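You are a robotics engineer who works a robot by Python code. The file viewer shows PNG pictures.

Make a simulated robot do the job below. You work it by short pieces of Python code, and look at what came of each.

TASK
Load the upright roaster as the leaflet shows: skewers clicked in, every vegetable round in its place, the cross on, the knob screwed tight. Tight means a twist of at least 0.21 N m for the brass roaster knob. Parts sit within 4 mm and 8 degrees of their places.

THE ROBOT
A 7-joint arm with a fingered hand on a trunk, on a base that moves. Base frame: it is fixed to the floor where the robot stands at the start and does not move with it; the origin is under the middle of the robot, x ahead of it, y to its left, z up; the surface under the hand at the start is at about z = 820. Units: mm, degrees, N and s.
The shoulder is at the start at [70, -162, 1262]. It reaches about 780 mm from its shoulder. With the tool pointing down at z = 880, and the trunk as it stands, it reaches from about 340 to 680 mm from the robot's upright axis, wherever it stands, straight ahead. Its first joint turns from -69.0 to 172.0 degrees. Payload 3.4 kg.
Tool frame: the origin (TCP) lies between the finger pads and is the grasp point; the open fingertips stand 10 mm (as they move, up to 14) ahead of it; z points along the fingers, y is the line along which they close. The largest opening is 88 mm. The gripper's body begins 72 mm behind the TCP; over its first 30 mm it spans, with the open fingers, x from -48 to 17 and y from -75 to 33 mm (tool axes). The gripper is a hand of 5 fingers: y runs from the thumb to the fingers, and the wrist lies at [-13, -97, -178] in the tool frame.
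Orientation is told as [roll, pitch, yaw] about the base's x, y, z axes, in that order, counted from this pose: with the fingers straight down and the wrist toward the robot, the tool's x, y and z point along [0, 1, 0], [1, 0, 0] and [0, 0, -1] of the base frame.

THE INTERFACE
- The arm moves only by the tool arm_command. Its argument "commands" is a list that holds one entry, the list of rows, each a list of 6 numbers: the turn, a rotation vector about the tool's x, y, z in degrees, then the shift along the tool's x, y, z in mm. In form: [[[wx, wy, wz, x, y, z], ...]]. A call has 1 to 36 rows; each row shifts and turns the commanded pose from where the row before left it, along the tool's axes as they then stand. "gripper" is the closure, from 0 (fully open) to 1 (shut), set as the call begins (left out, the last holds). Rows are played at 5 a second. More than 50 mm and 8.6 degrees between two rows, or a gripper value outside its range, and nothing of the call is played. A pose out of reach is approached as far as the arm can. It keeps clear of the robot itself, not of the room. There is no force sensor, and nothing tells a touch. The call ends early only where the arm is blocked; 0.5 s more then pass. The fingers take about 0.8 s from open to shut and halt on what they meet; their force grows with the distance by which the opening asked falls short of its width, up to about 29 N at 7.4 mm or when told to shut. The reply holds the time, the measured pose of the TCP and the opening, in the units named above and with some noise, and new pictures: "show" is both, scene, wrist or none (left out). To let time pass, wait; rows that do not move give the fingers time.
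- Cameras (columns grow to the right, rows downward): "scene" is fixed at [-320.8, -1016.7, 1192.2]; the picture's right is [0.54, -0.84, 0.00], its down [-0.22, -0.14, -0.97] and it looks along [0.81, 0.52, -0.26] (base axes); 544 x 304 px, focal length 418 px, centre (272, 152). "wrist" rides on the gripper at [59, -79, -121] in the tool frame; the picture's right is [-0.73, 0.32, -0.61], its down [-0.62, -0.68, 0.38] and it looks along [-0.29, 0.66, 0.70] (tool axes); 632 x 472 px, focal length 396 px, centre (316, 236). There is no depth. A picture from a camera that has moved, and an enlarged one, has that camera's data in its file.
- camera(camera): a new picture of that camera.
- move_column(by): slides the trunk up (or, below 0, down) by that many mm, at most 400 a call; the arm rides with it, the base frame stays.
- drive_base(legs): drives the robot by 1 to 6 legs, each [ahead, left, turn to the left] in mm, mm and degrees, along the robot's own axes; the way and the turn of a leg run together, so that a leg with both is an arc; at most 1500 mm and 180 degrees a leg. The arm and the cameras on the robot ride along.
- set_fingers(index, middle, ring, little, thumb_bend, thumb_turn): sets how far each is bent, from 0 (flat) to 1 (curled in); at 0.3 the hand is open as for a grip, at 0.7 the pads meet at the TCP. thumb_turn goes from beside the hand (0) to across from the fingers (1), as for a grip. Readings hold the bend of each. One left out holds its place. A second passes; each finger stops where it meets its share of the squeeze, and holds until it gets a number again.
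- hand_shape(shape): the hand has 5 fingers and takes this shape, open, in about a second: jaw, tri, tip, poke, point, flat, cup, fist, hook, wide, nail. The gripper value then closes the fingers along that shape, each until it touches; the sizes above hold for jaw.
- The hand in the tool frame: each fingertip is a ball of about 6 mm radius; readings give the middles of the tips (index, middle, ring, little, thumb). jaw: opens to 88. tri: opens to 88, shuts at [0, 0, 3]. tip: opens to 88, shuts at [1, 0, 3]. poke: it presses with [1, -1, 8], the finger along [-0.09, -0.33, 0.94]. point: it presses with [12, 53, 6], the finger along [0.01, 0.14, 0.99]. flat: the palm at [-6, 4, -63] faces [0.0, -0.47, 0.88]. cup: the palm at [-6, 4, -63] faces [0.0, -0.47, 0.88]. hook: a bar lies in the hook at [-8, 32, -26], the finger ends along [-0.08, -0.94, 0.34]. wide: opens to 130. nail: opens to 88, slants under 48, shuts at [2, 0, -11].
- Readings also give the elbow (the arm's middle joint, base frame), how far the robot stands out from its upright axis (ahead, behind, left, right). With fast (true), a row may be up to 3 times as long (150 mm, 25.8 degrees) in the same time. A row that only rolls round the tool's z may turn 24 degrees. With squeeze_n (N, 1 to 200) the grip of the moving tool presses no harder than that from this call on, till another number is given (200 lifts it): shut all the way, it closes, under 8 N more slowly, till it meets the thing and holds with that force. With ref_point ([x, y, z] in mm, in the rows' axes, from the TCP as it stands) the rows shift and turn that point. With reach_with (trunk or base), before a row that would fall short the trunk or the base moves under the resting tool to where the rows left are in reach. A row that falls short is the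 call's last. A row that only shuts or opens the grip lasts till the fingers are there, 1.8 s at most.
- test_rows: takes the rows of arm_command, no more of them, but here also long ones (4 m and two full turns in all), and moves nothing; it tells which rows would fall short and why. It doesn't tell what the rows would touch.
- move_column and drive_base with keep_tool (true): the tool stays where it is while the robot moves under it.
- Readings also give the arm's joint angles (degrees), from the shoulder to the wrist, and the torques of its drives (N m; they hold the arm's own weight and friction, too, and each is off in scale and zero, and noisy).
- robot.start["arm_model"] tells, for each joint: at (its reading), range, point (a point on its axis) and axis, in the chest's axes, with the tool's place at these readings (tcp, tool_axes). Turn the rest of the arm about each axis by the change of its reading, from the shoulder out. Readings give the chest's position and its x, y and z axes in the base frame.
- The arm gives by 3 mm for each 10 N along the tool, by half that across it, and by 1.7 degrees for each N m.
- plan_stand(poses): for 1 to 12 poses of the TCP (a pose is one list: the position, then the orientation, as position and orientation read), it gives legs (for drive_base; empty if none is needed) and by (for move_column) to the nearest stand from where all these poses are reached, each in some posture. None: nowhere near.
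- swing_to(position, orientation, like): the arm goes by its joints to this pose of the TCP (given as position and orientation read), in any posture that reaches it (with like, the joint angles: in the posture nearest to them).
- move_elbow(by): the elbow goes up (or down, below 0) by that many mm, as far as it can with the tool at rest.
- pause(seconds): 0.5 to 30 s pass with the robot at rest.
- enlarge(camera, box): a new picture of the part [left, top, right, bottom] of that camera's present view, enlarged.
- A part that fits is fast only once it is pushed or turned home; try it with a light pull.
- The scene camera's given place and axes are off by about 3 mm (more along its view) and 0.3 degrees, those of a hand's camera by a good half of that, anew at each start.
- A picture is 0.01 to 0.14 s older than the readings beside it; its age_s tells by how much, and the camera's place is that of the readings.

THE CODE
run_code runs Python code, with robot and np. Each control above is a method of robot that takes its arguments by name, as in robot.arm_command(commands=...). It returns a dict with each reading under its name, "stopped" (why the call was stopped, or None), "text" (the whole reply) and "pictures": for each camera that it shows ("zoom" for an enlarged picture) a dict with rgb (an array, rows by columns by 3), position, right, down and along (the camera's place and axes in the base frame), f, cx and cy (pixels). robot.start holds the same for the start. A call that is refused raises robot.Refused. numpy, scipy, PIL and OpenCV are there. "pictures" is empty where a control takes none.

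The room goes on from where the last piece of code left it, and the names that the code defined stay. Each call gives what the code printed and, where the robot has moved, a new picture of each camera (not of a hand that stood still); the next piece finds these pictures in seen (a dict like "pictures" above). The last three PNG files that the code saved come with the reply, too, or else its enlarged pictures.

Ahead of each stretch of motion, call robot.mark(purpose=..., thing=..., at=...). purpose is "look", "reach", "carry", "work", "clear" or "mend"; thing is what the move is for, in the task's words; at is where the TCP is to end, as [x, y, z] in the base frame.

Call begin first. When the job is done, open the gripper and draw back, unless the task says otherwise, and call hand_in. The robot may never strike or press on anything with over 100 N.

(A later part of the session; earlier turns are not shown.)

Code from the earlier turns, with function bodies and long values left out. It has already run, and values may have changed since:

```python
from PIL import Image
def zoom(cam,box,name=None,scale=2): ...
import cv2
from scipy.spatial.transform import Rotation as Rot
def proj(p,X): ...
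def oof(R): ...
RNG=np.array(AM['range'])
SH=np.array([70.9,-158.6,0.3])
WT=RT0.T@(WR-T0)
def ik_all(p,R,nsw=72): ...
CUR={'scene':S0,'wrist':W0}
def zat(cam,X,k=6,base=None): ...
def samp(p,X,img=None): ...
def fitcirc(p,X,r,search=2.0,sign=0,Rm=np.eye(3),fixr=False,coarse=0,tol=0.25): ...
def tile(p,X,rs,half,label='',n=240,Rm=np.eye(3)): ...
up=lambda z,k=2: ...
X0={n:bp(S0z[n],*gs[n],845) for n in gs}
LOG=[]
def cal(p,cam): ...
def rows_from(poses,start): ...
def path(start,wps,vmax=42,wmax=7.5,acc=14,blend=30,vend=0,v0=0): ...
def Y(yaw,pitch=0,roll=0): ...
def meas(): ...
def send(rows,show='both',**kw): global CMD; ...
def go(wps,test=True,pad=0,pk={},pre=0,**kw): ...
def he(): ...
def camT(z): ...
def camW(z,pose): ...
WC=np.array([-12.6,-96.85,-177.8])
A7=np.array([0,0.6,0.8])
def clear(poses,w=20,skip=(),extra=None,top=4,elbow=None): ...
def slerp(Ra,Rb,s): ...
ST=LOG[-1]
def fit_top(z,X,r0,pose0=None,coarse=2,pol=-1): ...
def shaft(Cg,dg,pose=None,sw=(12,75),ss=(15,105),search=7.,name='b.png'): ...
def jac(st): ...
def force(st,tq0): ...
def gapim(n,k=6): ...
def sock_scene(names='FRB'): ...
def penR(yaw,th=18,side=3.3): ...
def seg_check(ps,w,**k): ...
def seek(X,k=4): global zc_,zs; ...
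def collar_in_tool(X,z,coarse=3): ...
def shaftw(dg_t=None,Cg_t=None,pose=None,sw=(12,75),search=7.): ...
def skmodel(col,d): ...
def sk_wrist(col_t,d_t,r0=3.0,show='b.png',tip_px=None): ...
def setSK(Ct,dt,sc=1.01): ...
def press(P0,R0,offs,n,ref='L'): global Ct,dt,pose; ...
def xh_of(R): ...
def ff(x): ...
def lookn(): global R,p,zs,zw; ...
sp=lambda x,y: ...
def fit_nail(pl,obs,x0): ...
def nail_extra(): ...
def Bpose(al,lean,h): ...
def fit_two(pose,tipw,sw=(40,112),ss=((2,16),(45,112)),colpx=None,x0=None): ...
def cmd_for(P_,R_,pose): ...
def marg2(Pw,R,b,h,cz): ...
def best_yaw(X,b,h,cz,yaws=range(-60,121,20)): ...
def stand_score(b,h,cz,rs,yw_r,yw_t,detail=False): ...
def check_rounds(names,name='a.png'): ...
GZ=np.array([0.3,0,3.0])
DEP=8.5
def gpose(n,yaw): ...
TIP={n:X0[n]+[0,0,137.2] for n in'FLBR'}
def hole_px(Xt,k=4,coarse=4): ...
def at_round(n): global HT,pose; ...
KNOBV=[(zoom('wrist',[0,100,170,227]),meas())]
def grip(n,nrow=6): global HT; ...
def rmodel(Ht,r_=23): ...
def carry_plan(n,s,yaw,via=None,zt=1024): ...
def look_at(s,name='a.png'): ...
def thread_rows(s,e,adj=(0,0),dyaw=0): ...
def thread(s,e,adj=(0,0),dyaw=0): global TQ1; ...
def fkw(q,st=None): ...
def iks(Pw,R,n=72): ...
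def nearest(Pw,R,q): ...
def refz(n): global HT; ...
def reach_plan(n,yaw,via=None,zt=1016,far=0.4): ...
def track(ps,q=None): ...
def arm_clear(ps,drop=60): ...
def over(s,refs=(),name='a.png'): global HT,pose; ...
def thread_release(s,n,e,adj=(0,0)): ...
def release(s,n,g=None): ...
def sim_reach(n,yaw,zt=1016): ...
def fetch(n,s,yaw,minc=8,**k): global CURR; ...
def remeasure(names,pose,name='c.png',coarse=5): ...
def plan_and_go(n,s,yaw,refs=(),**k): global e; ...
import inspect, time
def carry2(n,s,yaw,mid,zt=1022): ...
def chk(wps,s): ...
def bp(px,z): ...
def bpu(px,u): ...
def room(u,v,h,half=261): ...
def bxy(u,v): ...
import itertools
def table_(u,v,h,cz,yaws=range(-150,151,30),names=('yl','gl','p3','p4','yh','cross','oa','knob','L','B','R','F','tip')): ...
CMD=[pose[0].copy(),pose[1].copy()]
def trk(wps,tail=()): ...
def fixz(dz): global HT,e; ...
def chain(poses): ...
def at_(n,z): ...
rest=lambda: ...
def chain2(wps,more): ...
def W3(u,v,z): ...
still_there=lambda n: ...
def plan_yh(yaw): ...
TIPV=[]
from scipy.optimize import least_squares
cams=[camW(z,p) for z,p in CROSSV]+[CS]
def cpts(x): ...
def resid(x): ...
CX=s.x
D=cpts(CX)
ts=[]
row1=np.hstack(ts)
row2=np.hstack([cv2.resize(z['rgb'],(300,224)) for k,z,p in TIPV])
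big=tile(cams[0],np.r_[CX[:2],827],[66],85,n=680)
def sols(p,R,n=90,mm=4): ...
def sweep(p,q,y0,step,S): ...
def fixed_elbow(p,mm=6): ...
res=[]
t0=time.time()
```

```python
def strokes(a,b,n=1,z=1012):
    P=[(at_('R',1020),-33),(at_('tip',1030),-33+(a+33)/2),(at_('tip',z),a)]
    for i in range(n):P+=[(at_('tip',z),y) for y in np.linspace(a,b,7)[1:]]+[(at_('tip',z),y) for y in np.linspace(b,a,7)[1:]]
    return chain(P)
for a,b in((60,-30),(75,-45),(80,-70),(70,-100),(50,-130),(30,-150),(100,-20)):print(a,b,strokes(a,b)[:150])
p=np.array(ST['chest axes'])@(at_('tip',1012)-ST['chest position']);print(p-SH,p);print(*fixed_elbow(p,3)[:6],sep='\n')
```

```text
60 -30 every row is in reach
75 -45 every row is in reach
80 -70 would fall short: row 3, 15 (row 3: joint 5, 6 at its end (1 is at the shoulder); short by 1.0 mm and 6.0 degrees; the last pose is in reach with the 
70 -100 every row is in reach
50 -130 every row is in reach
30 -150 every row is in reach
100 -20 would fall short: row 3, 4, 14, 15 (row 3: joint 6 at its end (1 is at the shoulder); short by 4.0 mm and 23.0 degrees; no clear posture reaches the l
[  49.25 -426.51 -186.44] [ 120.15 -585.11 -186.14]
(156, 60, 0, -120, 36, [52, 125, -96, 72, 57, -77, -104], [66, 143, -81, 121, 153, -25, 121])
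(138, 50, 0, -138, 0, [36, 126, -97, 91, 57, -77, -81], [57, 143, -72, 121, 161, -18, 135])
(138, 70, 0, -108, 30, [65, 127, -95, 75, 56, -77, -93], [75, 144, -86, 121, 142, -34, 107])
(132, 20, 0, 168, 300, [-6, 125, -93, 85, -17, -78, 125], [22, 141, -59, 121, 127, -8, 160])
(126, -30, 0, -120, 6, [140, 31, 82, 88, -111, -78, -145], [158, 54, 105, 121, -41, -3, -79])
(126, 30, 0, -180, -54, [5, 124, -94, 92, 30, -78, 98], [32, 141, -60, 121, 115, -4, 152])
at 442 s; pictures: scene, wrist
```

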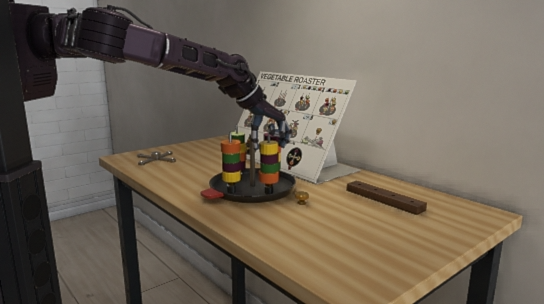

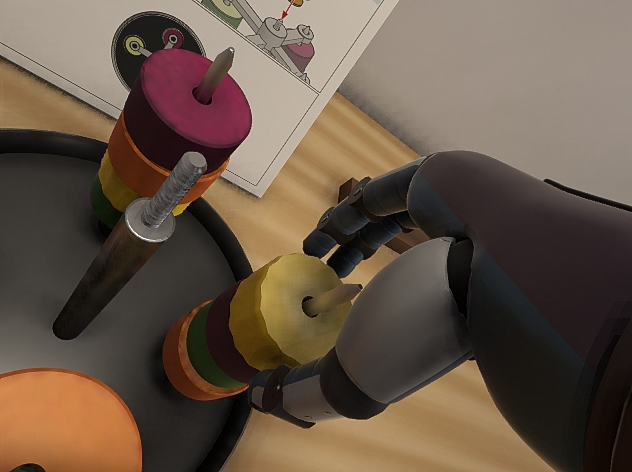

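```python
X0['cross']=np.array([562.6,-10.0,842.7]);CA=7.4;YP=CA+45
print(GZ,DEP)
Rg=Y(YP);Pg=np.r_[X0['cross'][:2],840.6]-Rg@np.r_[GZ[:2],0]
w_=[(np.r_[CMD[0][:2],1022],CMD[1],34,18),((530,-320,1022),slerp(CMD[1],Rg,.45),None,45),((575,-150,950),slerp(CMD[1],Rg,.85),None,50),(Pg+[0,0,50],Rg,None,25),(Pg,Rg,18)]
ps=path(CMD,w_);print(clear(path(CMD,w_,vmax=8,wmax=1.5),52,top=5),arm_clear(ps,0));trk(w_)
print(chain2(w_,[(at_('cross',890),YP),((575,-150,970),YP-8),((530,-320,1040),YP-20),(at_('tip',1035),YP-25),(at_('tip',984),YP-25),(at_('tip',1030),YP-25),(at_('knob',950),-20),(at_('knob',842),-20),(at_('knob',950),-20),(at_('tip',1040),40),(at_('tip',1012),50),(at_('tip',1012),-40),(at_('tip',1012),-130)]))
```

```text
[0.3 0.  3. ] 8.5
[('skR', (2.4, 0, (0, -32, 2))), ('table', (11.1, 73, (7, 32, 3))), ('post', (26.6, 13, (-7, 32, 3))), ('skL', (35.9, 20, (7, 32, 3))), ('skF', (36.2, 0, (0, -37, -14)))] (119, 'skF', 0, array([ 171., -347., 1201.]))
  end [-14.  72. -21. 131.  37. -43.  27.] q6 -60.0 -36.0 margin 2.0 j 2 elbow [ 410. -325. 1092.] max step 126.0
(33, 'every row is in reach')
at 442 s; pictures: scene, wrist
```

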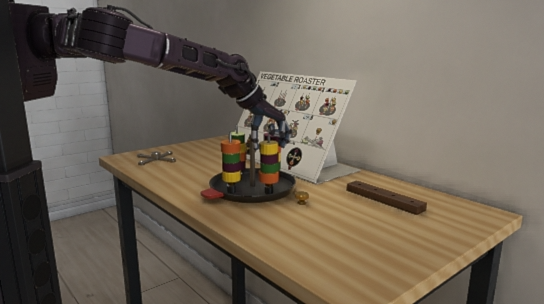

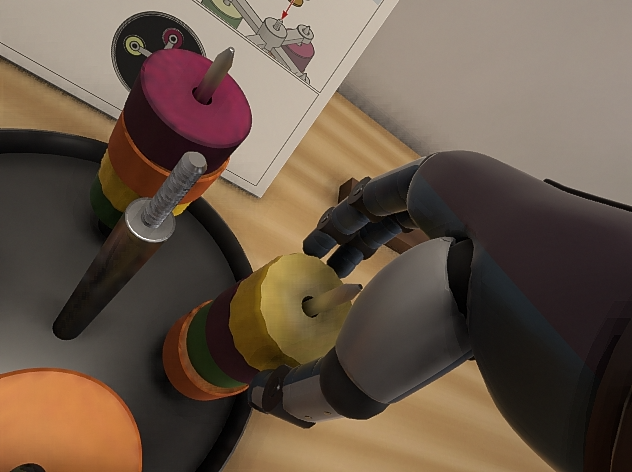

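```python
robot.mark(purpose='reach',thing='cross',at=Pg.round().tolist())
r=go(w_);print(r['fingertips'],r['elbow'])
RMt=np.array([[1,0,0],[0,-1,0],[0,0,-1.]]).T
def cross_tool(H,ang,name='c.png',coarse=3,dz=14.1):
    """hub top centre H and arm angle (deg, tool frame) as guesses; fits hub hole, hub rim and the rings in view, in the tool frame"""
    cT=camT(CUR['wrist']);ts=[];out={}
    items=[('h',H,4.25,14.45)]+[(k,H+[66*np.cos(np.radians(ang+90*k)),66*np.sin(np.radians(ang+90*k)),dz],4.95,10.45) for k in range(4)]
    for k,X_,r0,r1 in items:
        z=zat('wrist',X_,4,cT)
        if z is None:continue
        c=camT(z);X1,ra,ea=fitcirc(c,X_,r1,1.0,0,Rm=RMt,coarse=coarse);X2,rb,eb=fitcirc(c,X1,r0,0.8,0,Rm=RMt,coarse=1)
        print(k,'rim',X1,'r %.2f e %.2f'%(ra,ea),'hole',X2,'r %.2f e %.2f'%(rb,eb));ts.append(tile(c,X2,[ra,rb],18,str(k),n=300,Rm=RMt));out[k]=(z,X1,ra,ea,X2,rb,eb)
    Image.fromarray(np.hstack(ts)).save(name);return out
p,R=meas();H=R.T@(X0['cross']-p);CT=cross_tool(H,45)
```

```text
t 446.9 n 20 at [564.99  -9.63 839.37] [-0.07  0.04 52.16] err [ 2.16  0.56 -1.23 -0.08 -0.03 -0.24] w 52.3 stop None q [75.1, 80.8, -120.7, 131.7, 16.9, -33.5, 60.6] cz 1196.7
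[[6.3, 31.0, 2.2], [-7.7, 31.8, 2.2], [-20.8, -6.3, -46.8], [-31.2, -6.1, -51.7], [0.3, -32.4, 3.4]] [476.3, -308.3, 1163.4]
h rim [ 0.46 -1.15 -3.33] r 14.52 e 0.06 hole [ 0.35 -1.21 -3.33] r 4.24 e 0.06
0 rim [47.27 44.98 10.77] r 10.92 e 0.05 hole [47.26 45.58 10.77] r 4.78 e 0.08
1 rim [-42.69  43.89  10.77] r 10.36 e 0.22 hole [-44.08  43.52  10.77] r 4.45 e 0.24
3 rim [ 47.22 -48.15  10.77] r 10.89 e 0.12 hole [ 47.19 -48.16  10.77] r 4.37 e 0.03
at 447 s; pictures: scene, wrist, c.png
```

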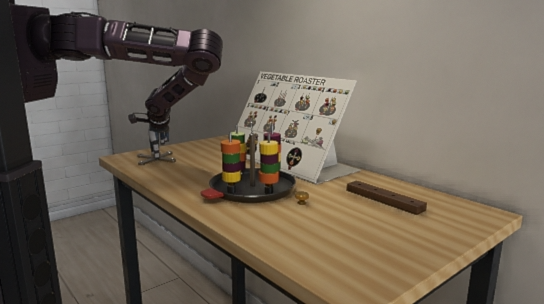

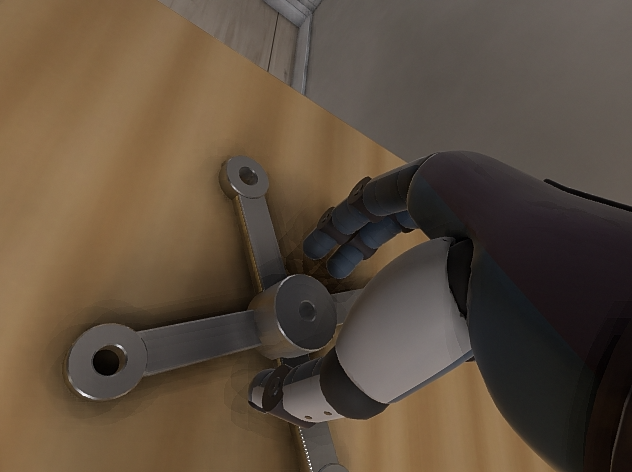

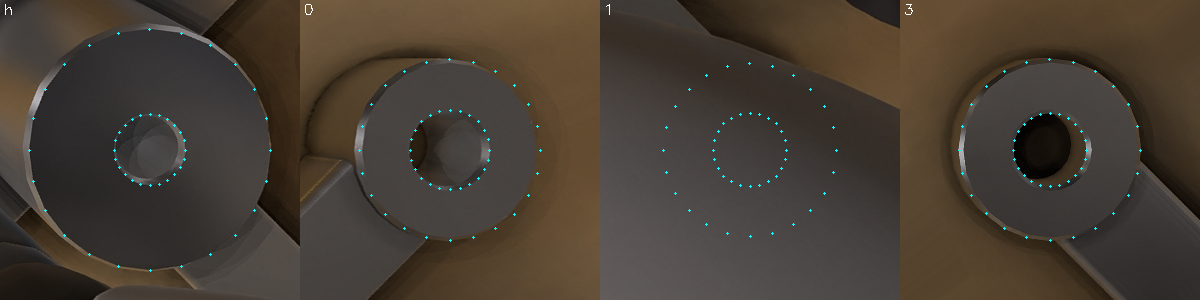

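```python
robot.mark(purpose='carry',thing='cross',at=[511,-427,984])
r=send([[0,0,0,0.4,-1.0,0]]+[[0]*6]*7,gripper=1.0,squeeze_n=10);print(r['fingertips'])
CT=cross_tool(np.array([0,0,-3.3]),45)
```

```text
t 449.8 n 8 at [563.72 -11.59 839.5 ] [-0.07  0.02 52.25] err [ 1.82 -0.86 -1.1  -0.06 -0.04 -0.15] w 21.8 stop None q [74.9, 81.2, -120.8, 131.8, 16.6, -33.3, 60.5] cz 1196.7
[[7.1, 16.5, 3.4], [-7.6, 15.5, 2.8], [-20.8, -4.6, -54.2], [-30.8, -5.0, -57.9], [-1.6, -19.6, 2.0]]
h rim [ 0.89  0.44 -3.3 ] r 14.45 e 0.07 hole [ 0.77  0.4  -3.3 ] r 4.23 e 0.06
0 rim [47.58 46.75 10.8 ] r 10.91 e 0.04 hole [47.5  47.31 10.8 ] r 4.77 e 0.09
1 rim [-43.71  49.    10.8 ] r 10.20 e 0.23 hole [-45.18  47.71  10.8 ] r 4.44 e 0.18
3 rim [ 47.88 -46.41  10.8 ] r 10.92 e 0.09 hole [ 47.81 -46.39  10.8 ] r 4.38 e 0.04
at 450 s; pictures: scene, wrist, c.png
```

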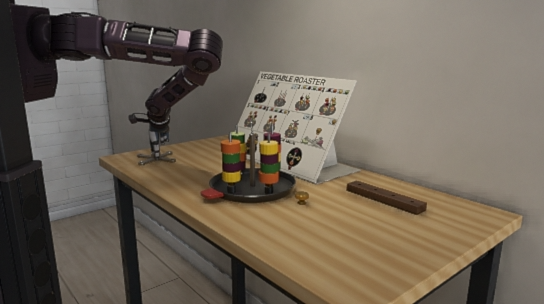

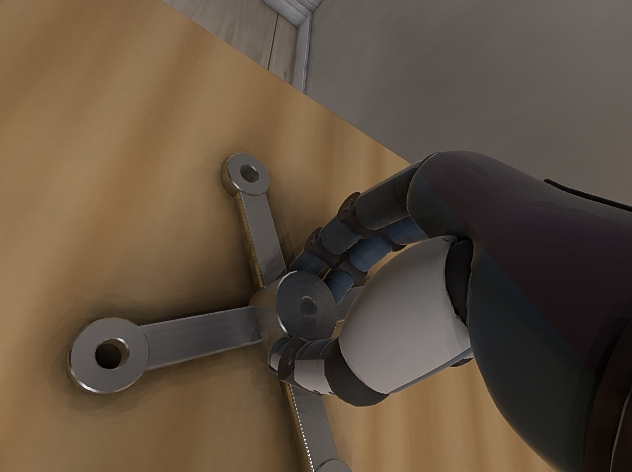

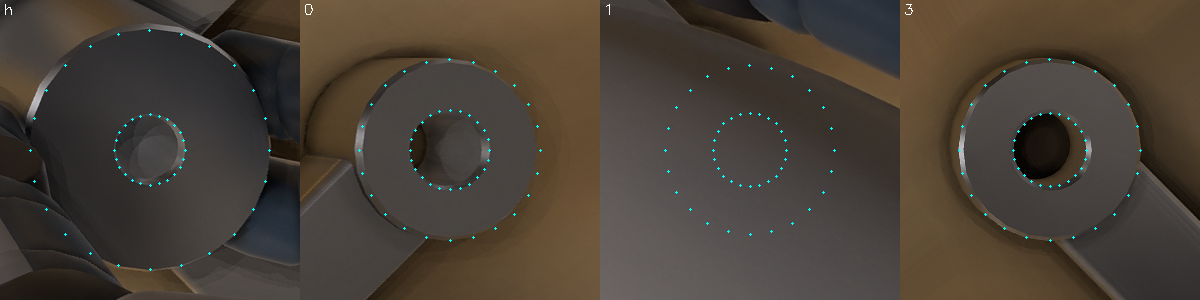

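```python
CT0=CT;HC=np.array([0.8,0.42,-3.3])
def cmodel(H,ang=45):
    M=[np.r_[H+[0,0,11],15]]
    for k in range(4):
        d=np.array([np.cos(np.radians(ang+90*k)),np.sin(np.radians(ang+90*k)),0])
        M+=[np.r_[H+d*s_+[0,0,14],8] for s_ in np.arange(10,71,5)]
    return np.array(M)
SKA=np.degrees(np.arctan2(*(TIP['B']-TIP['F'])[[1,0]]));Rp=Y(SKA+45.0);print(SKA)
Pt=np.r_[X0['tip'][:2],998.5+8+22]-Rp@HC;Pt[:2]-=[1.0,0]
w_=[(CMD[0]+[0,0,50],CMD[1],20,28),((570,-150,985),slerp(CMD[1],Rp,.35),36,50),((530,-310,1040),slerp(CMD[1],Rp,.8),36,45),(Pt+[2,8,12],Rp,30,10),(Pt,Rp,10)]
ps=path(CMD,w_,acc=10);print(len(ps),clear(path(CMD,w_,vmax=8,wmax=1.5)[4:],26,extra=cmodel(HC),top=5),arm_clear(ps,0));trk(w_)
print(chain2(w_,[(at_('tip',984),27.5),(at_('tip',1030),27.5)]))
r=go(w_,pk=dict(acc=10));print(r['fingertips'],r['elbow'])
CT=cross_tool(HC,45)
```

```text
-17.440485274377306
19 [('post', (4.2, 13, (0, 0, 7))), ('skL', (24.5, 13, (46, 46, 10))), ('skF', (24.5, 13, (46, -45, 10))), ('skR', (24.5, 13, (-45, -45, 10))), ('skB', (24.5, 13, (-45, 46, 10)))] (137, 'skL', 0, array([ 468., -312., 1165.]))
  end [100. 136. -87.  89. 112. -76. -53.] q6 -76.0 -33.0 margin 4.0 j 4 elbow [ 205. -355. 1164.] max step 20.0
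(20, 'every row is in reach')
t 454.8 n 19 at [ 508.76 -428.35 1024.67] [ 0.09 -0.05 27.64] err [-0.87 -0.07 -0.53  0.1  -0.01  0.08] w 21.1 stop None q [90.5, 137.1, -89.7, 90.5, 119.3, -67.8, -55.6] cz 1203.2
[[7.7, 16.9, 2.6], [-7.9, 13.9, 3.6], [-21.1, -4.3, -55.2], [-30.6, -4.8, -58.8], [-0.2, -18.1, 2.0]] [197.7, -357.8, 1199.4]
h rim [ 4.35 -1.82 -3.3 ] r 14.65 e 0.22 hole [ 4.26 -1.56 -3.3 ] r 4.06 e 0.16
0 rim [43.46 48.33 10.8 ] r 10.63 e 0.11 hole [43.75 48.67 10.8 ] r 4.63 e 0.17
1 rim [-43.06  49.32  10.8 ] r 10.26 e 0.34 hole [-44.06  48.3   10.8 ] r 5.51 e 0.24
3 rim [ 50.11 -46.27  10.8 ] r 10.21 e 0.32 hole [ 51.53 -46.52  10.8 ] r 4.89 e 0.25
at 455 s; pictures: scene, wrist, c.png
```

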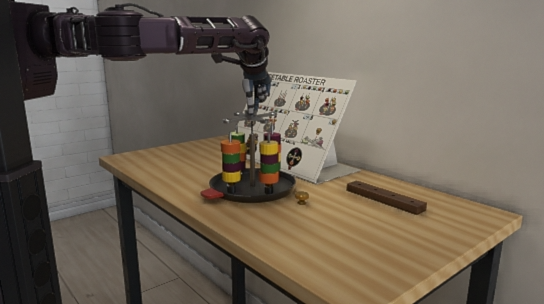

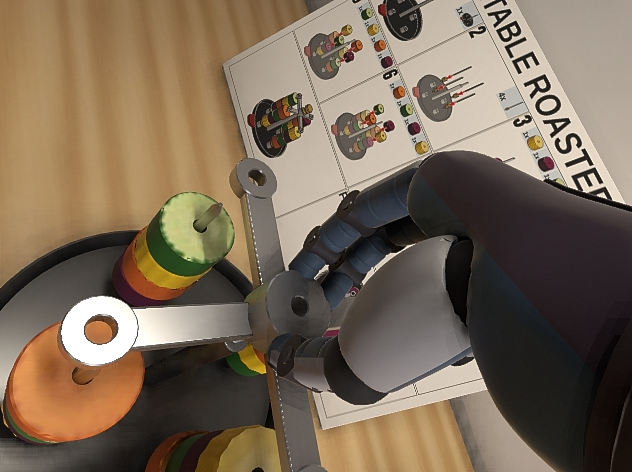

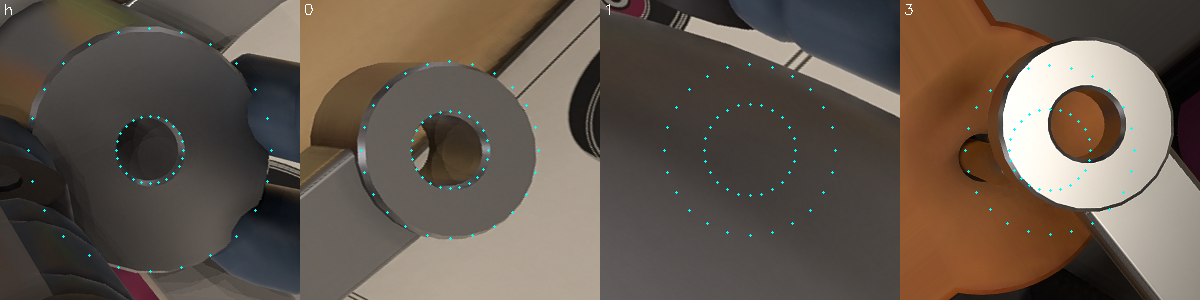

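```python
zs=zat('scene',np.array([510.6,-427.4,1000]),6);CS=cal(zs,'scene');Image.fromarray(up(zs,2)).save('a.png')
zw=zoom('wrist',[30,140,474,472]);Image.fromarray(up(zw,2)).save('b.png');print(zs['rgb'].shape,zw['rgb'].shape)
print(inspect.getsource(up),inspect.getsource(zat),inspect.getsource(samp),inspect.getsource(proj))
```

```text
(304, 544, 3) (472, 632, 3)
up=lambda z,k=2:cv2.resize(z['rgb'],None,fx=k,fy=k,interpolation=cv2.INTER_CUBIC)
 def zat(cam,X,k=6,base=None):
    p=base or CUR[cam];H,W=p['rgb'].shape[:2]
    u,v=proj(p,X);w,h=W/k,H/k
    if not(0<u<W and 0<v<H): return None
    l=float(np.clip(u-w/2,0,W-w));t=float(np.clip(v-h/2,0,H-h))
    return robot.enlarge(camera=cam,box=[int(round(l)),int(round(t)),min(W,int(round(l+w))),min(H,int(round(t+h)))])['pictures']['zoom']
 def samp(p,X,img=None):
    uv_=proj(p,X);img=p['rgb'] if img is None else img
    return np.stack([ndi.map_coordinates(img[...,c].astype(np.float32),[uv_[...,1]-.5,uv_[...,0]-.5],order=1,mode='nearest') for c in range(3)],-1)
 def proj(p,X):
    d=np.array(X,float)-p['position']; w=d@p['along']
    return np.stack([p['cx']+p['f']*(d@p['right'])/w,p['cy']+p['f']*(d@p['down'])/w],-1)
at 455 s; pictures: a.png, b.png
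```

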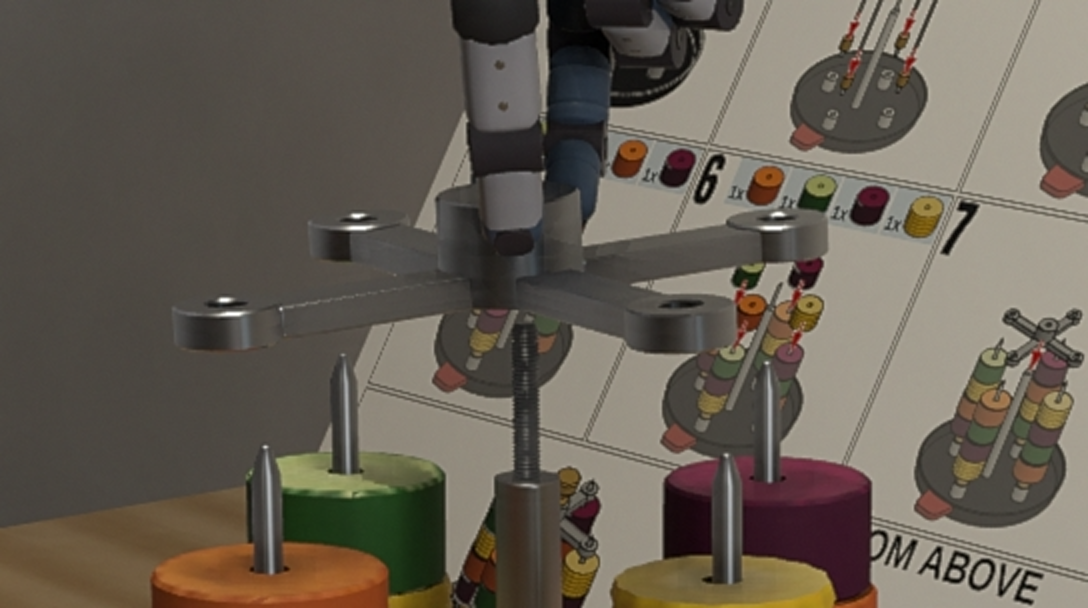

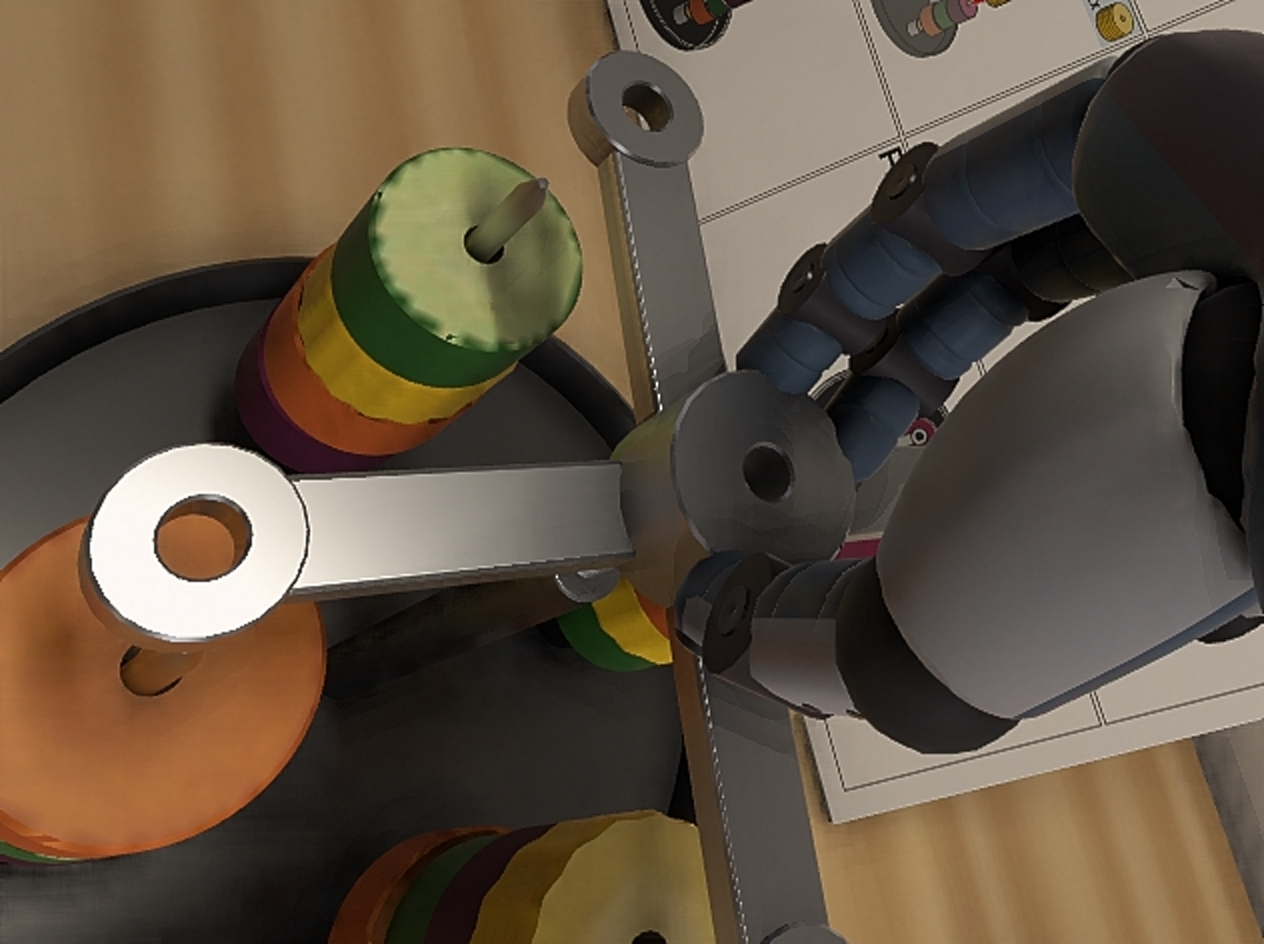

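```python
CP={'h':np.array([0,0,21.8])}
for i,k in enumerate('BLFR'):CP[k]=np.array([66.1*np.cos(np.radians(SKA+90*i)),66.1*np.sin(np.radians(SKA+90*i)),7.7])
TP=dict(TIP);TP['tip']=np.r_[X0['tip'][:2],998.4]
def fit_cross(cw,cs,W,S,Wt,St,x0=None):
    """cross: bottom centre x[:3], rotation vector x[3:6] (deg); x[6:9] shift of the hand camera; x[9:11] shift of the scene picture"""
    def f(x):
        Rr=Rot.from_rotvec(np.radians(x[3:6])).as_matrix();o=[]
        for k,p in W.items():o+=list((proj(cw,x[:3]+Rr@CP[k]-x[6:9])-p)*120/cw['f']/0.12)
        for k,p in Wt.items():o+=list((proj(cw,TP[k]-x[6:9])-p)*150/cw['f']/0.25)
        for k,p in S.items():o+=list((proj(cs,x[:3]+Rr@CP[k])+x[9:11]-p)*1000/cs['f']/0.3)
        for k,p in St.items():o+=list((proj(cs,TP[k])+x[9:11]-p)*1000/cs['f']/0.3)
        return np.r_[o,x[6:9]/0.7]
    s=least_squares(f,np.r_[510,-427,1006,np.zeros(8)] if x0 is None else x0);print('fit',s.x,'res',np.round(s.fun,1));print('sd',np.sqrt(np.diag(np.linalg.inv(s.jac.T@s.jac)))[:6]);return s.x
pose=meas();cw=camW(zw,pose);h2=lambda D:{k:(np.array(v)+.5)/2 for k,v in D.items()}
xc=fit_cross(cw,CS,h2({'h':(769,471.5),'L':(645.5,107),'F':(202.5,537.5)}),h2({'F':(227,301.5),'L':(358,217.5),'B':(778,215.5),'R':(682,304)}),h2({'L':(543,182)}),h2({'F':(265,446),'L':(343.5,354),'B':(767.5,362),'R':(726,455),'tip':(524.5,324)}))
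print('bottom centre - stud',xc[:3]-TP['tip'],'in tool',pose[1].T@(xc[:3]-xc[6:9]-pose[0]))
```

```text
fit [ 507.69 -426.7  1004.84   -1.69   -1.59   -6.77   -0.04   -0.37    0.85    0.29    1.65] res [-0.5  0.3  0.8 -1.2  0.2  0.5 -0.4  0.1  0.3  0.5  0.5  0.5 -0.5  0.9 -0.7 -1.1 -0.2 -0.2  0.1  0.4  0.  -0.1  0.3 -0.4  0.1 -0.6 -0.1 -0.5  1.2]
sd [0.37 0.28 0.23 0.17 0.18 0.1 ]
bottom centre - stud [-2.94  0.67  6.44] in tool [ 2.23  0.01 20.68]
at 455 s; pictures: none, as the robot has not moved
```

```python
def cross_goal(xc,zb):
    Rc_=Rot.from_rotvec(np.radians(xc[3:6])).as_matrix().T;p,R=meas();p=p+xc[6:9]
    p2=np.r_[TP['tip'][:2],zb]+Rc_@(p-xc[:3]);return CMD[0]+p2-p,Rc_@CMD[1]
def cross_obs(xg,name='a.png'):
    """automatic fit from new close pictures, starting at the guess xg"""
    global zs,zw,CS,cw,pose
    pose=meas();Rr=Rot.from_rotvec(np.radians(xg[3:6])).as_matrix();base=camW(CUR['wrist'],pose);W={};ts=[]
    for k,r0,r1 in(('h',4.23,14.45),('L',4.85,10.6),('F',4.85,10.6)):
        X_=xg[:3]+Rr@CP[k]-xg[6:9];z=zat('wrist',X_,4,base);c=camW(z,pose)
        X1,ra,ea=fitcirc(c,X_,r1,1.0,0,Rm=Rr,coarse=3);X2,rb,eb=fitcirc(c,X1,r0,0.7,0,Rm=Rr,coarse=0);print(k,X1-X_,X2-X_,round(ra,2),round(rb,2),round(ea,2),round(eb,2))
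        W[k]=proj(base,X2);ts.append(tile(c,X2,[ra,rb],17,k,n=300,Rm=Rr))
    zs=zat('scene',np.array([510.6,-427.4,1000]),6);CS=cal(zs,'scene');Image.fromarray(up(zs,2)).save(name)
    zt_=zat('wrist',TP['L'],6,base);c=camW(zt_,pose);ts.append(tile(c,TP['L']-xg[6:9],[0.01,3],8,'Ltip',n=300))
    Image.fromarray(np.hstack(ts)).save('c.png');cw=base;return W
P1,R1=cross_goal(xc,1001.6)
r=go([(P1,R1,8)],pk=dict(acc=6));print(r['fingertips'])
xg=np.r_[TP['tip'][:2],1001.6,0,0,0,xc[6:]];W=cross_obs(xg)
```

```text
t 456.5 n 7 at [ 513.12 -429.72 1020.83] [ 2.25  0.62 33.95] err [-0.29 -0.33 -1.02 -0.08  0.1  -0.39] w 21.1 stop None q [91.3, 133.1, -90.2, 84.6, 121.6, -73.8, -61.9] cz 1203.2
[[7.7, 16.9, 2.6], [-7.9, 13.9, 3.6], [-21.1, -4.3, -55.2], [-30.6, -4.8, -58.8], [-0.2, -18.1, 2.0]]
h [0.19 0.07 0.  ] [-0.19 -0.21  0.  ] 14.47 3.78 0.18 0.04
L [ 0.19 -1.22  0.  ] [ 0.18 -1.18  0.  ] 10.86 4.36 0.06 0.05
F [0.75 0.24 0.  ] [0.75 0.25 0.  ] 10.41 4.83 0.02 0.0
at 457 s; pictures: scene, wrist, a.png, c.png
```

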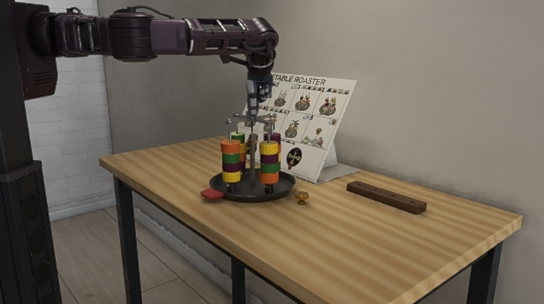

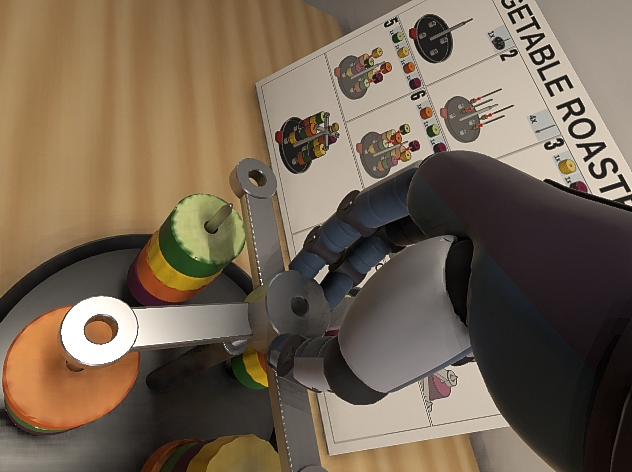

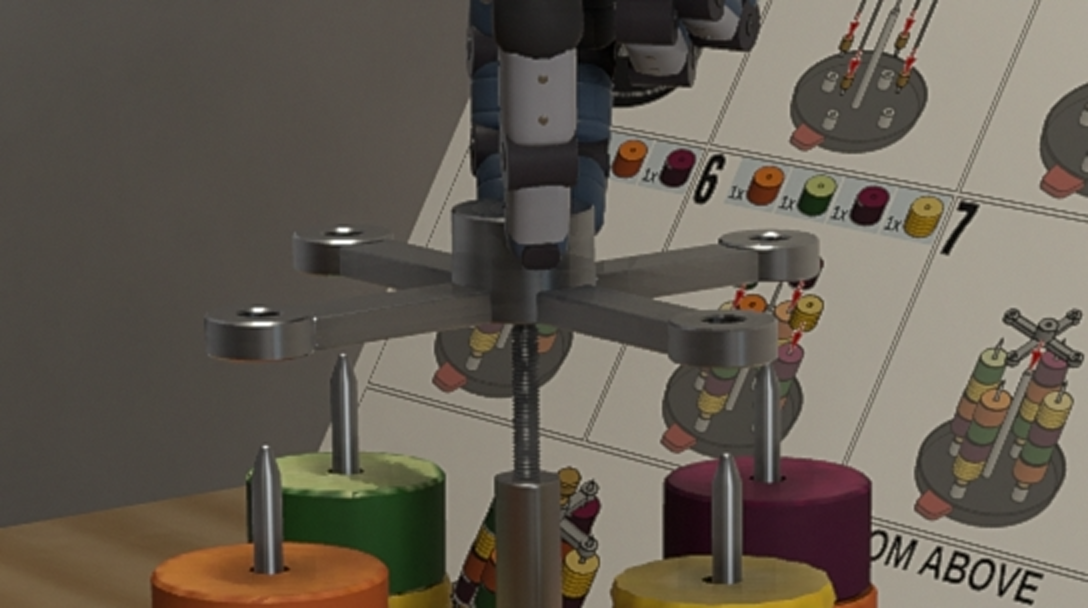

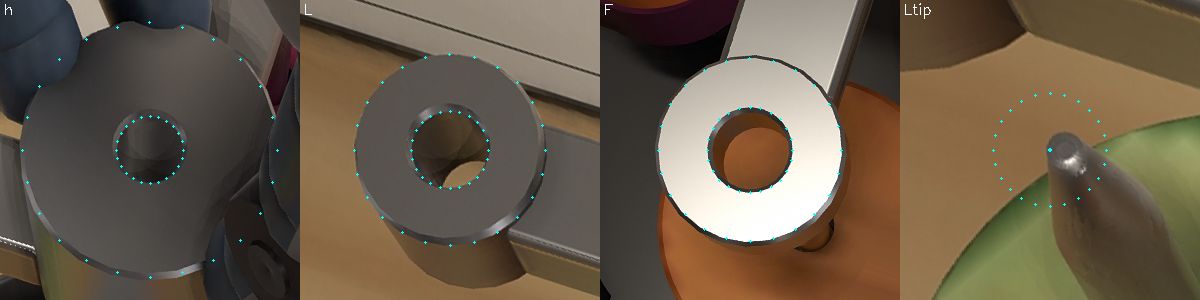

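```python
W['h']=proj(cw,xg[:3]+CP['h']-xg[6:9]+[0.25,0.05,0]);W['L']=proj(cw,xg[:3]+CP['L']-xg[6:9]+[0.6,-0.95,0])
Wt={'L':proj(cw,TP['L']-xg[6:9]+[0.15,-0.8,0])}
STIPS=h2({'F':(265,446),'L':(343.5,354),'B':(767.5,362),'R':(726,455),'tip':(524.5,324)})
xc=fit_cross(cw,CS,W,h2({'F':(258.5,312.5),'L':(343.5,232.5),'B':(770,236),'R':(722,318.5)}),Wt,STIPS)
print('bottom centre - stud',xc[:3]-TP['tip'],'in tool',pose[1].T@(xc[:3]-xc[6:9]-pose[0]))
P2,R2=cross_goal(xc,965.2); print(P2-CMD[0],oof(R2),robot.test_rows(commands=[rows_from([(P2,R2)],CMD)])['text'].split('\n')[0])
```

```text
fit [ 511.32 -426.94 1001.09   -0.46   -0.23   -0.62   -0.12    0.33    0.88    0.26    1.67] res [ 0.6  0.8 -0.1 -0.4 -0.2 -0.5 -0.3 -0.2  0.3  0.6 -0.2  0.3 -0.7  0.2  0.4 -0.4 -0.2 -0.2  0.1  0.5  0.  -0.   0.2 -0.4  0.1 -0.6 -0.2  0.5  1.3]
sd [0.37 0.29 0.23 0.17 0.18 0.1 ]
bottom centre - stud [0.69 0.43 2.69] in tool [ 2.15  0.2  20.72]
[ -0.58  -0.58 -35.92] [ 2.77  0.42 34.96] every row is in reach
at 457 s; pictures: scene, wrist
```

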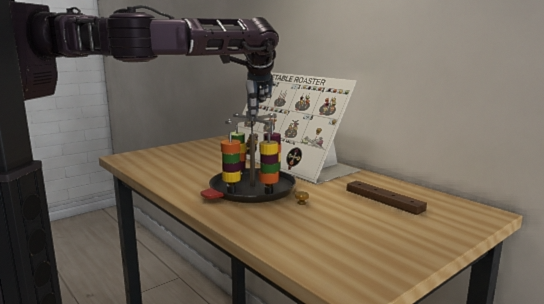

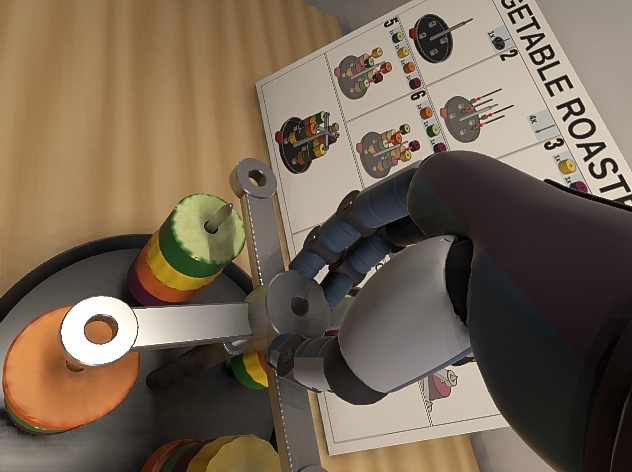

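```python
TQ1=np.array(ST['joint torques'])
ps=[cross_goal(xc,z_) for z_ in(1000.3,998.5,996,993,989.5,987)]
r=send(rows_from(ps,CMD));print(r['fingertips'],force(ST,TQ1)[0])
xg=np.r_[TP['tip'][:2],987,0,0,0,xc[6:]];W=cross_obs(xg)
```

```text
t 458.0 n 6 at [ 513.27 -430.18 1007.21] [ 2.81  0.42 34.92] err [ 0.44 -0.21 -0.52  0.03  0.01 -0.04] w 21.1 stop None q [91.3, 132.4, -93.3, 83.0, 123.3, -72.6, -64.9] cz 1203.6
[[7.7, 16.9, 2.6], [-7.9, 13.9, 3.6], [-21.1, -4.3, -55.2], [-30.6, -4.8, -58.8], [-0.2, -18.1, 2.0]] [ 0.14  0.46 -0.03]
h [0.99 0.29 0.  ] [1.05 0.16 0.  ] 14.59 4.17 0.18 0.08
L [0.81 0.47 0.  ] [0.39 0.15 0.  ] 10.55 4.42 0.05 0.06
F [ 0.71 -0.26  0.  ] [ 0.7  -0.25  0.  ] 10.51 4.88 0.03 0.02
at 458 s; pictures: scene, wrist, a.png, c.png
```

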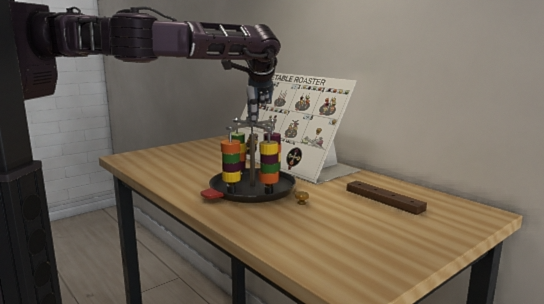

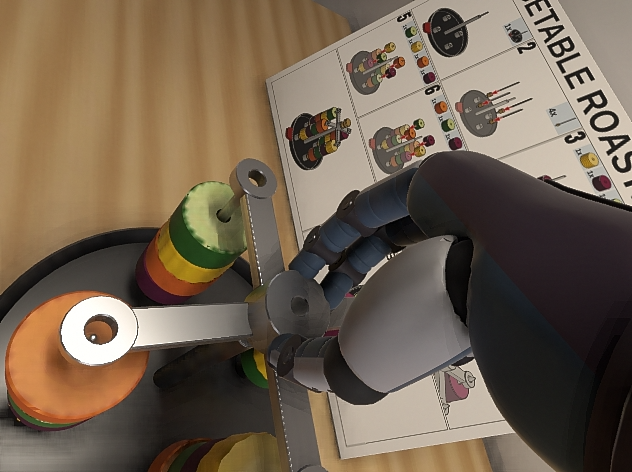

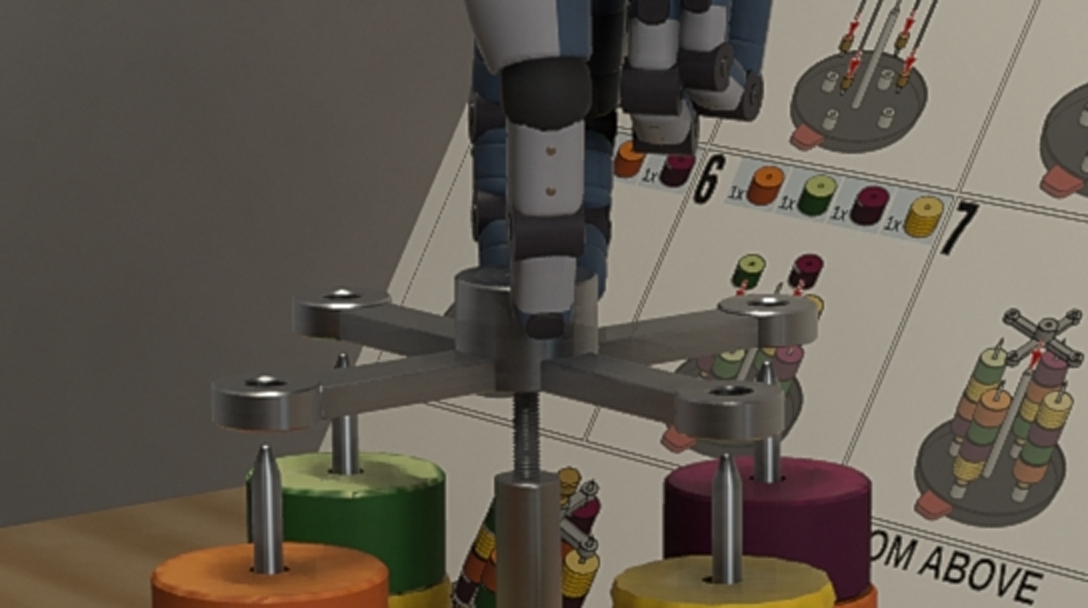

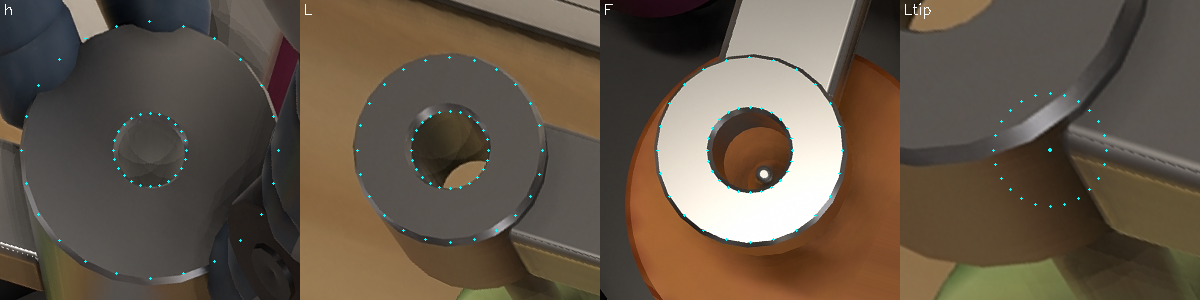

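```python
ps=[(CMD[0]+[-0.2,0.1,-z_],CMD[1]) for z_ in(3,7,11,15,18.5,21,22.3)]
r=send(rows_from(ps,CMD));print(r['fingertips'],force(ST,TQ1)[0])
xg=np.r_[TP['tip'][:2],965,0,0,0,xc[6:]];W=cross_obs(xg)
```

```text
t 459.7 n 7 at [ 511.93 -429.44  985.44] [ 2.82  0.46 34.91] err [-0.7   0.43  0.01  0.01  0.06 -0.06] w 21.8 stop None q [88.9, 131.8, -98.5, 82.6, 127.3, -67.1, -69.2] cz 1207.4
[[7.7, 16.9, 2.6], [-7.9, 13.9, 3.6], [-21.1, -4.3, -55.2], [-30.6, -4.8, -58.8], [-0.2, -18.1, 2.0]] [-1.24  0.24 -2.96]
h [0.18 0.95 0.  ] [-0.12  0.61  0.  ] 14.66 4.09 0.17 0.1
L [-0.57  0.97  0.  ] [-0.07  1.29  0.  ] 11.0 4.9 0.07 0.02
F [-0.52  0.57  0.  ] [-0.54  0.57  0.  ] 10.57 4.9 0.03 0.0
at 460 s; pictures: scene, wrist, a.png, c.png
```

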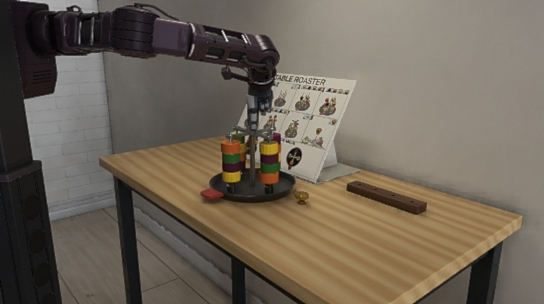

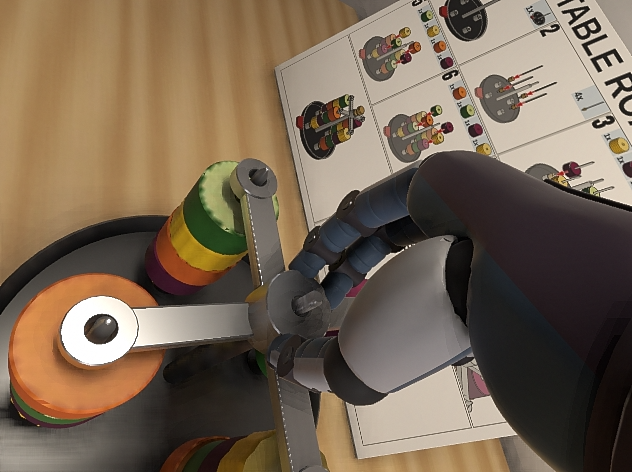

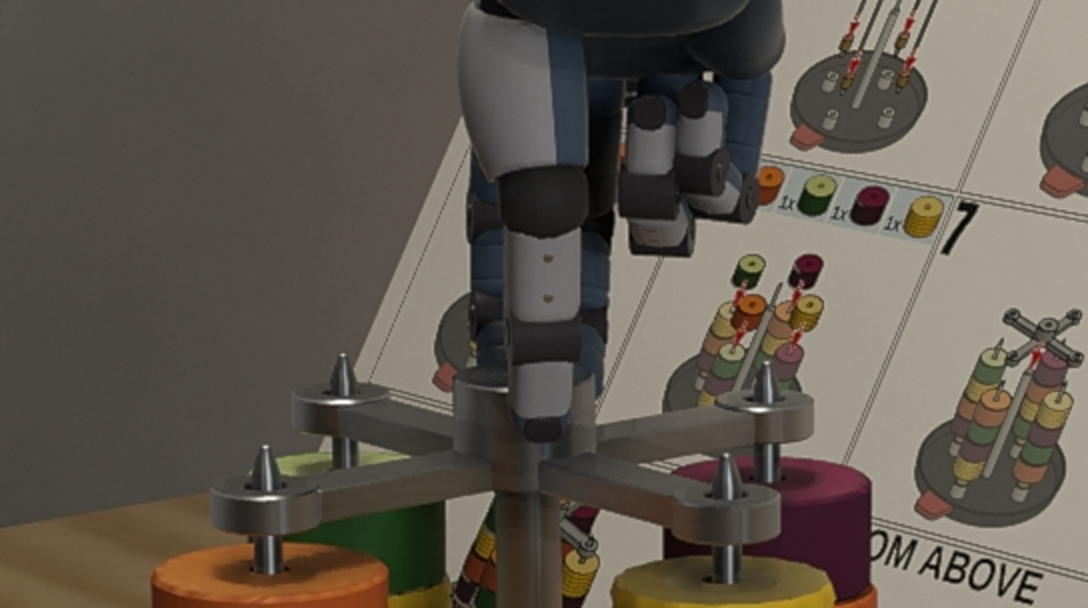

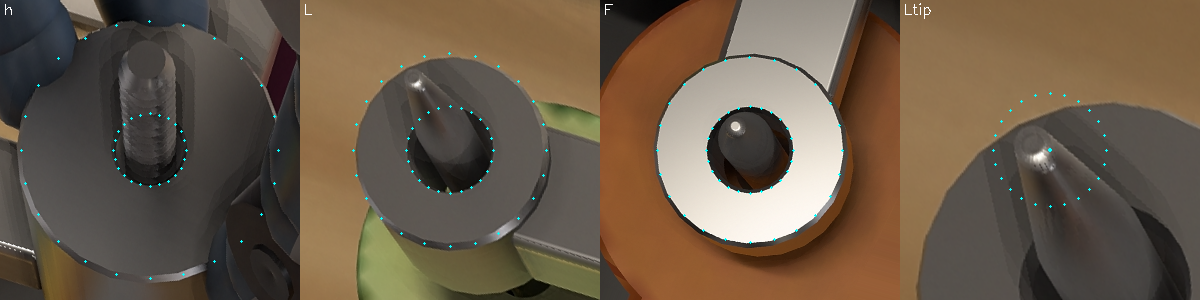

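```python
zk=zat('scene',X0['knob']-[0,0,12],6);CK=cal(zk,'scene')
print([(p[0].round(),oof(p[1]).round(),z['rgb'].shape) for z,p in KNOBV])
cams=[camW(z,p) for z,p in KNOBV];ts=[]
for c in cams:
    ts.append(tile(c,X0['knob'],[16.5],24,'',n=400))
side=lambda c,n=400:(lambda a:tile(c,X0['knob']-[0,0,12],[0.01],22,'',n=n,Rm=np.c_[[0,0,1],np.cross([0,0,1],a),a]))((lambda a:a/np.linalg.norm(a))((X0['knob']-c['position'])*[1,1,0]))
ts.append(side(CK));Image.fromarray(np.hstack(ts)).save('a.png')
Image.fromarray(np.hstack([z['rgb'] for z,p in KNOBV[:2]])).save('b.png')
```

```text
Traceback (most recent call last):
  File "code307", line 2, in <module>
    print([(p[0].round(),oof(p[1]).round(),z['rgb'].shape) for z,p in KNOBV])
                                           ~^^^^^^^
TypeError: 'NoneType' object is not subscriptable
at 460 s; pictures: 1406_zoom.png
```

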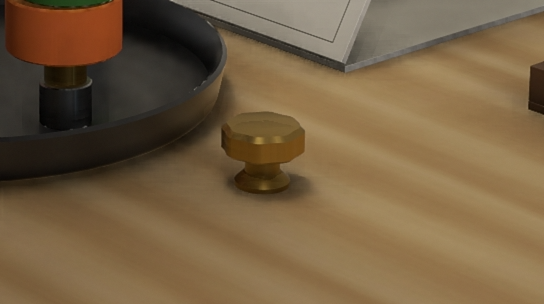

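```python
KNOBV=[a for a in KNOBV if a[0] is not None]
print([(p[0].round(),oof(p[1]).round(),z['rgb'].shape) for z,p in KNOBV])
cams=[camW(z,p) for z,p in KNOBV];ts=[]
for c in cams:
    ts.append(tile(c,X0['knob'],[16.5],24,'',n=400))
def side(c,X,half=22,n=400):
    a=(X-c['position'])*[1,1,0];a/=np.linalg.norm(a);return tile(c,X,[0.01],half,'',n=n,Rm=np.c_[[0,0,1],np.cross([0,0,1],a),a])
ts.append(side(CK,X0['knob']-[0,0,12]));Image.fromarray(np.hstack(ts)).save('a.png')
Image.fromarray(np.hstack([z['rgb'] for z,p in KNOBV[:2]])).save('b.png')
```

```text
[(array([ 574., -628.,  839.]), array([ 0.,  0., 55.]), (472, 632, 3)), (array([ 340., -604.,  838.]), array([  0.,   0., -45.]), (472, 632, 3))]
at 460 s; pictures: a.png, b.png
```

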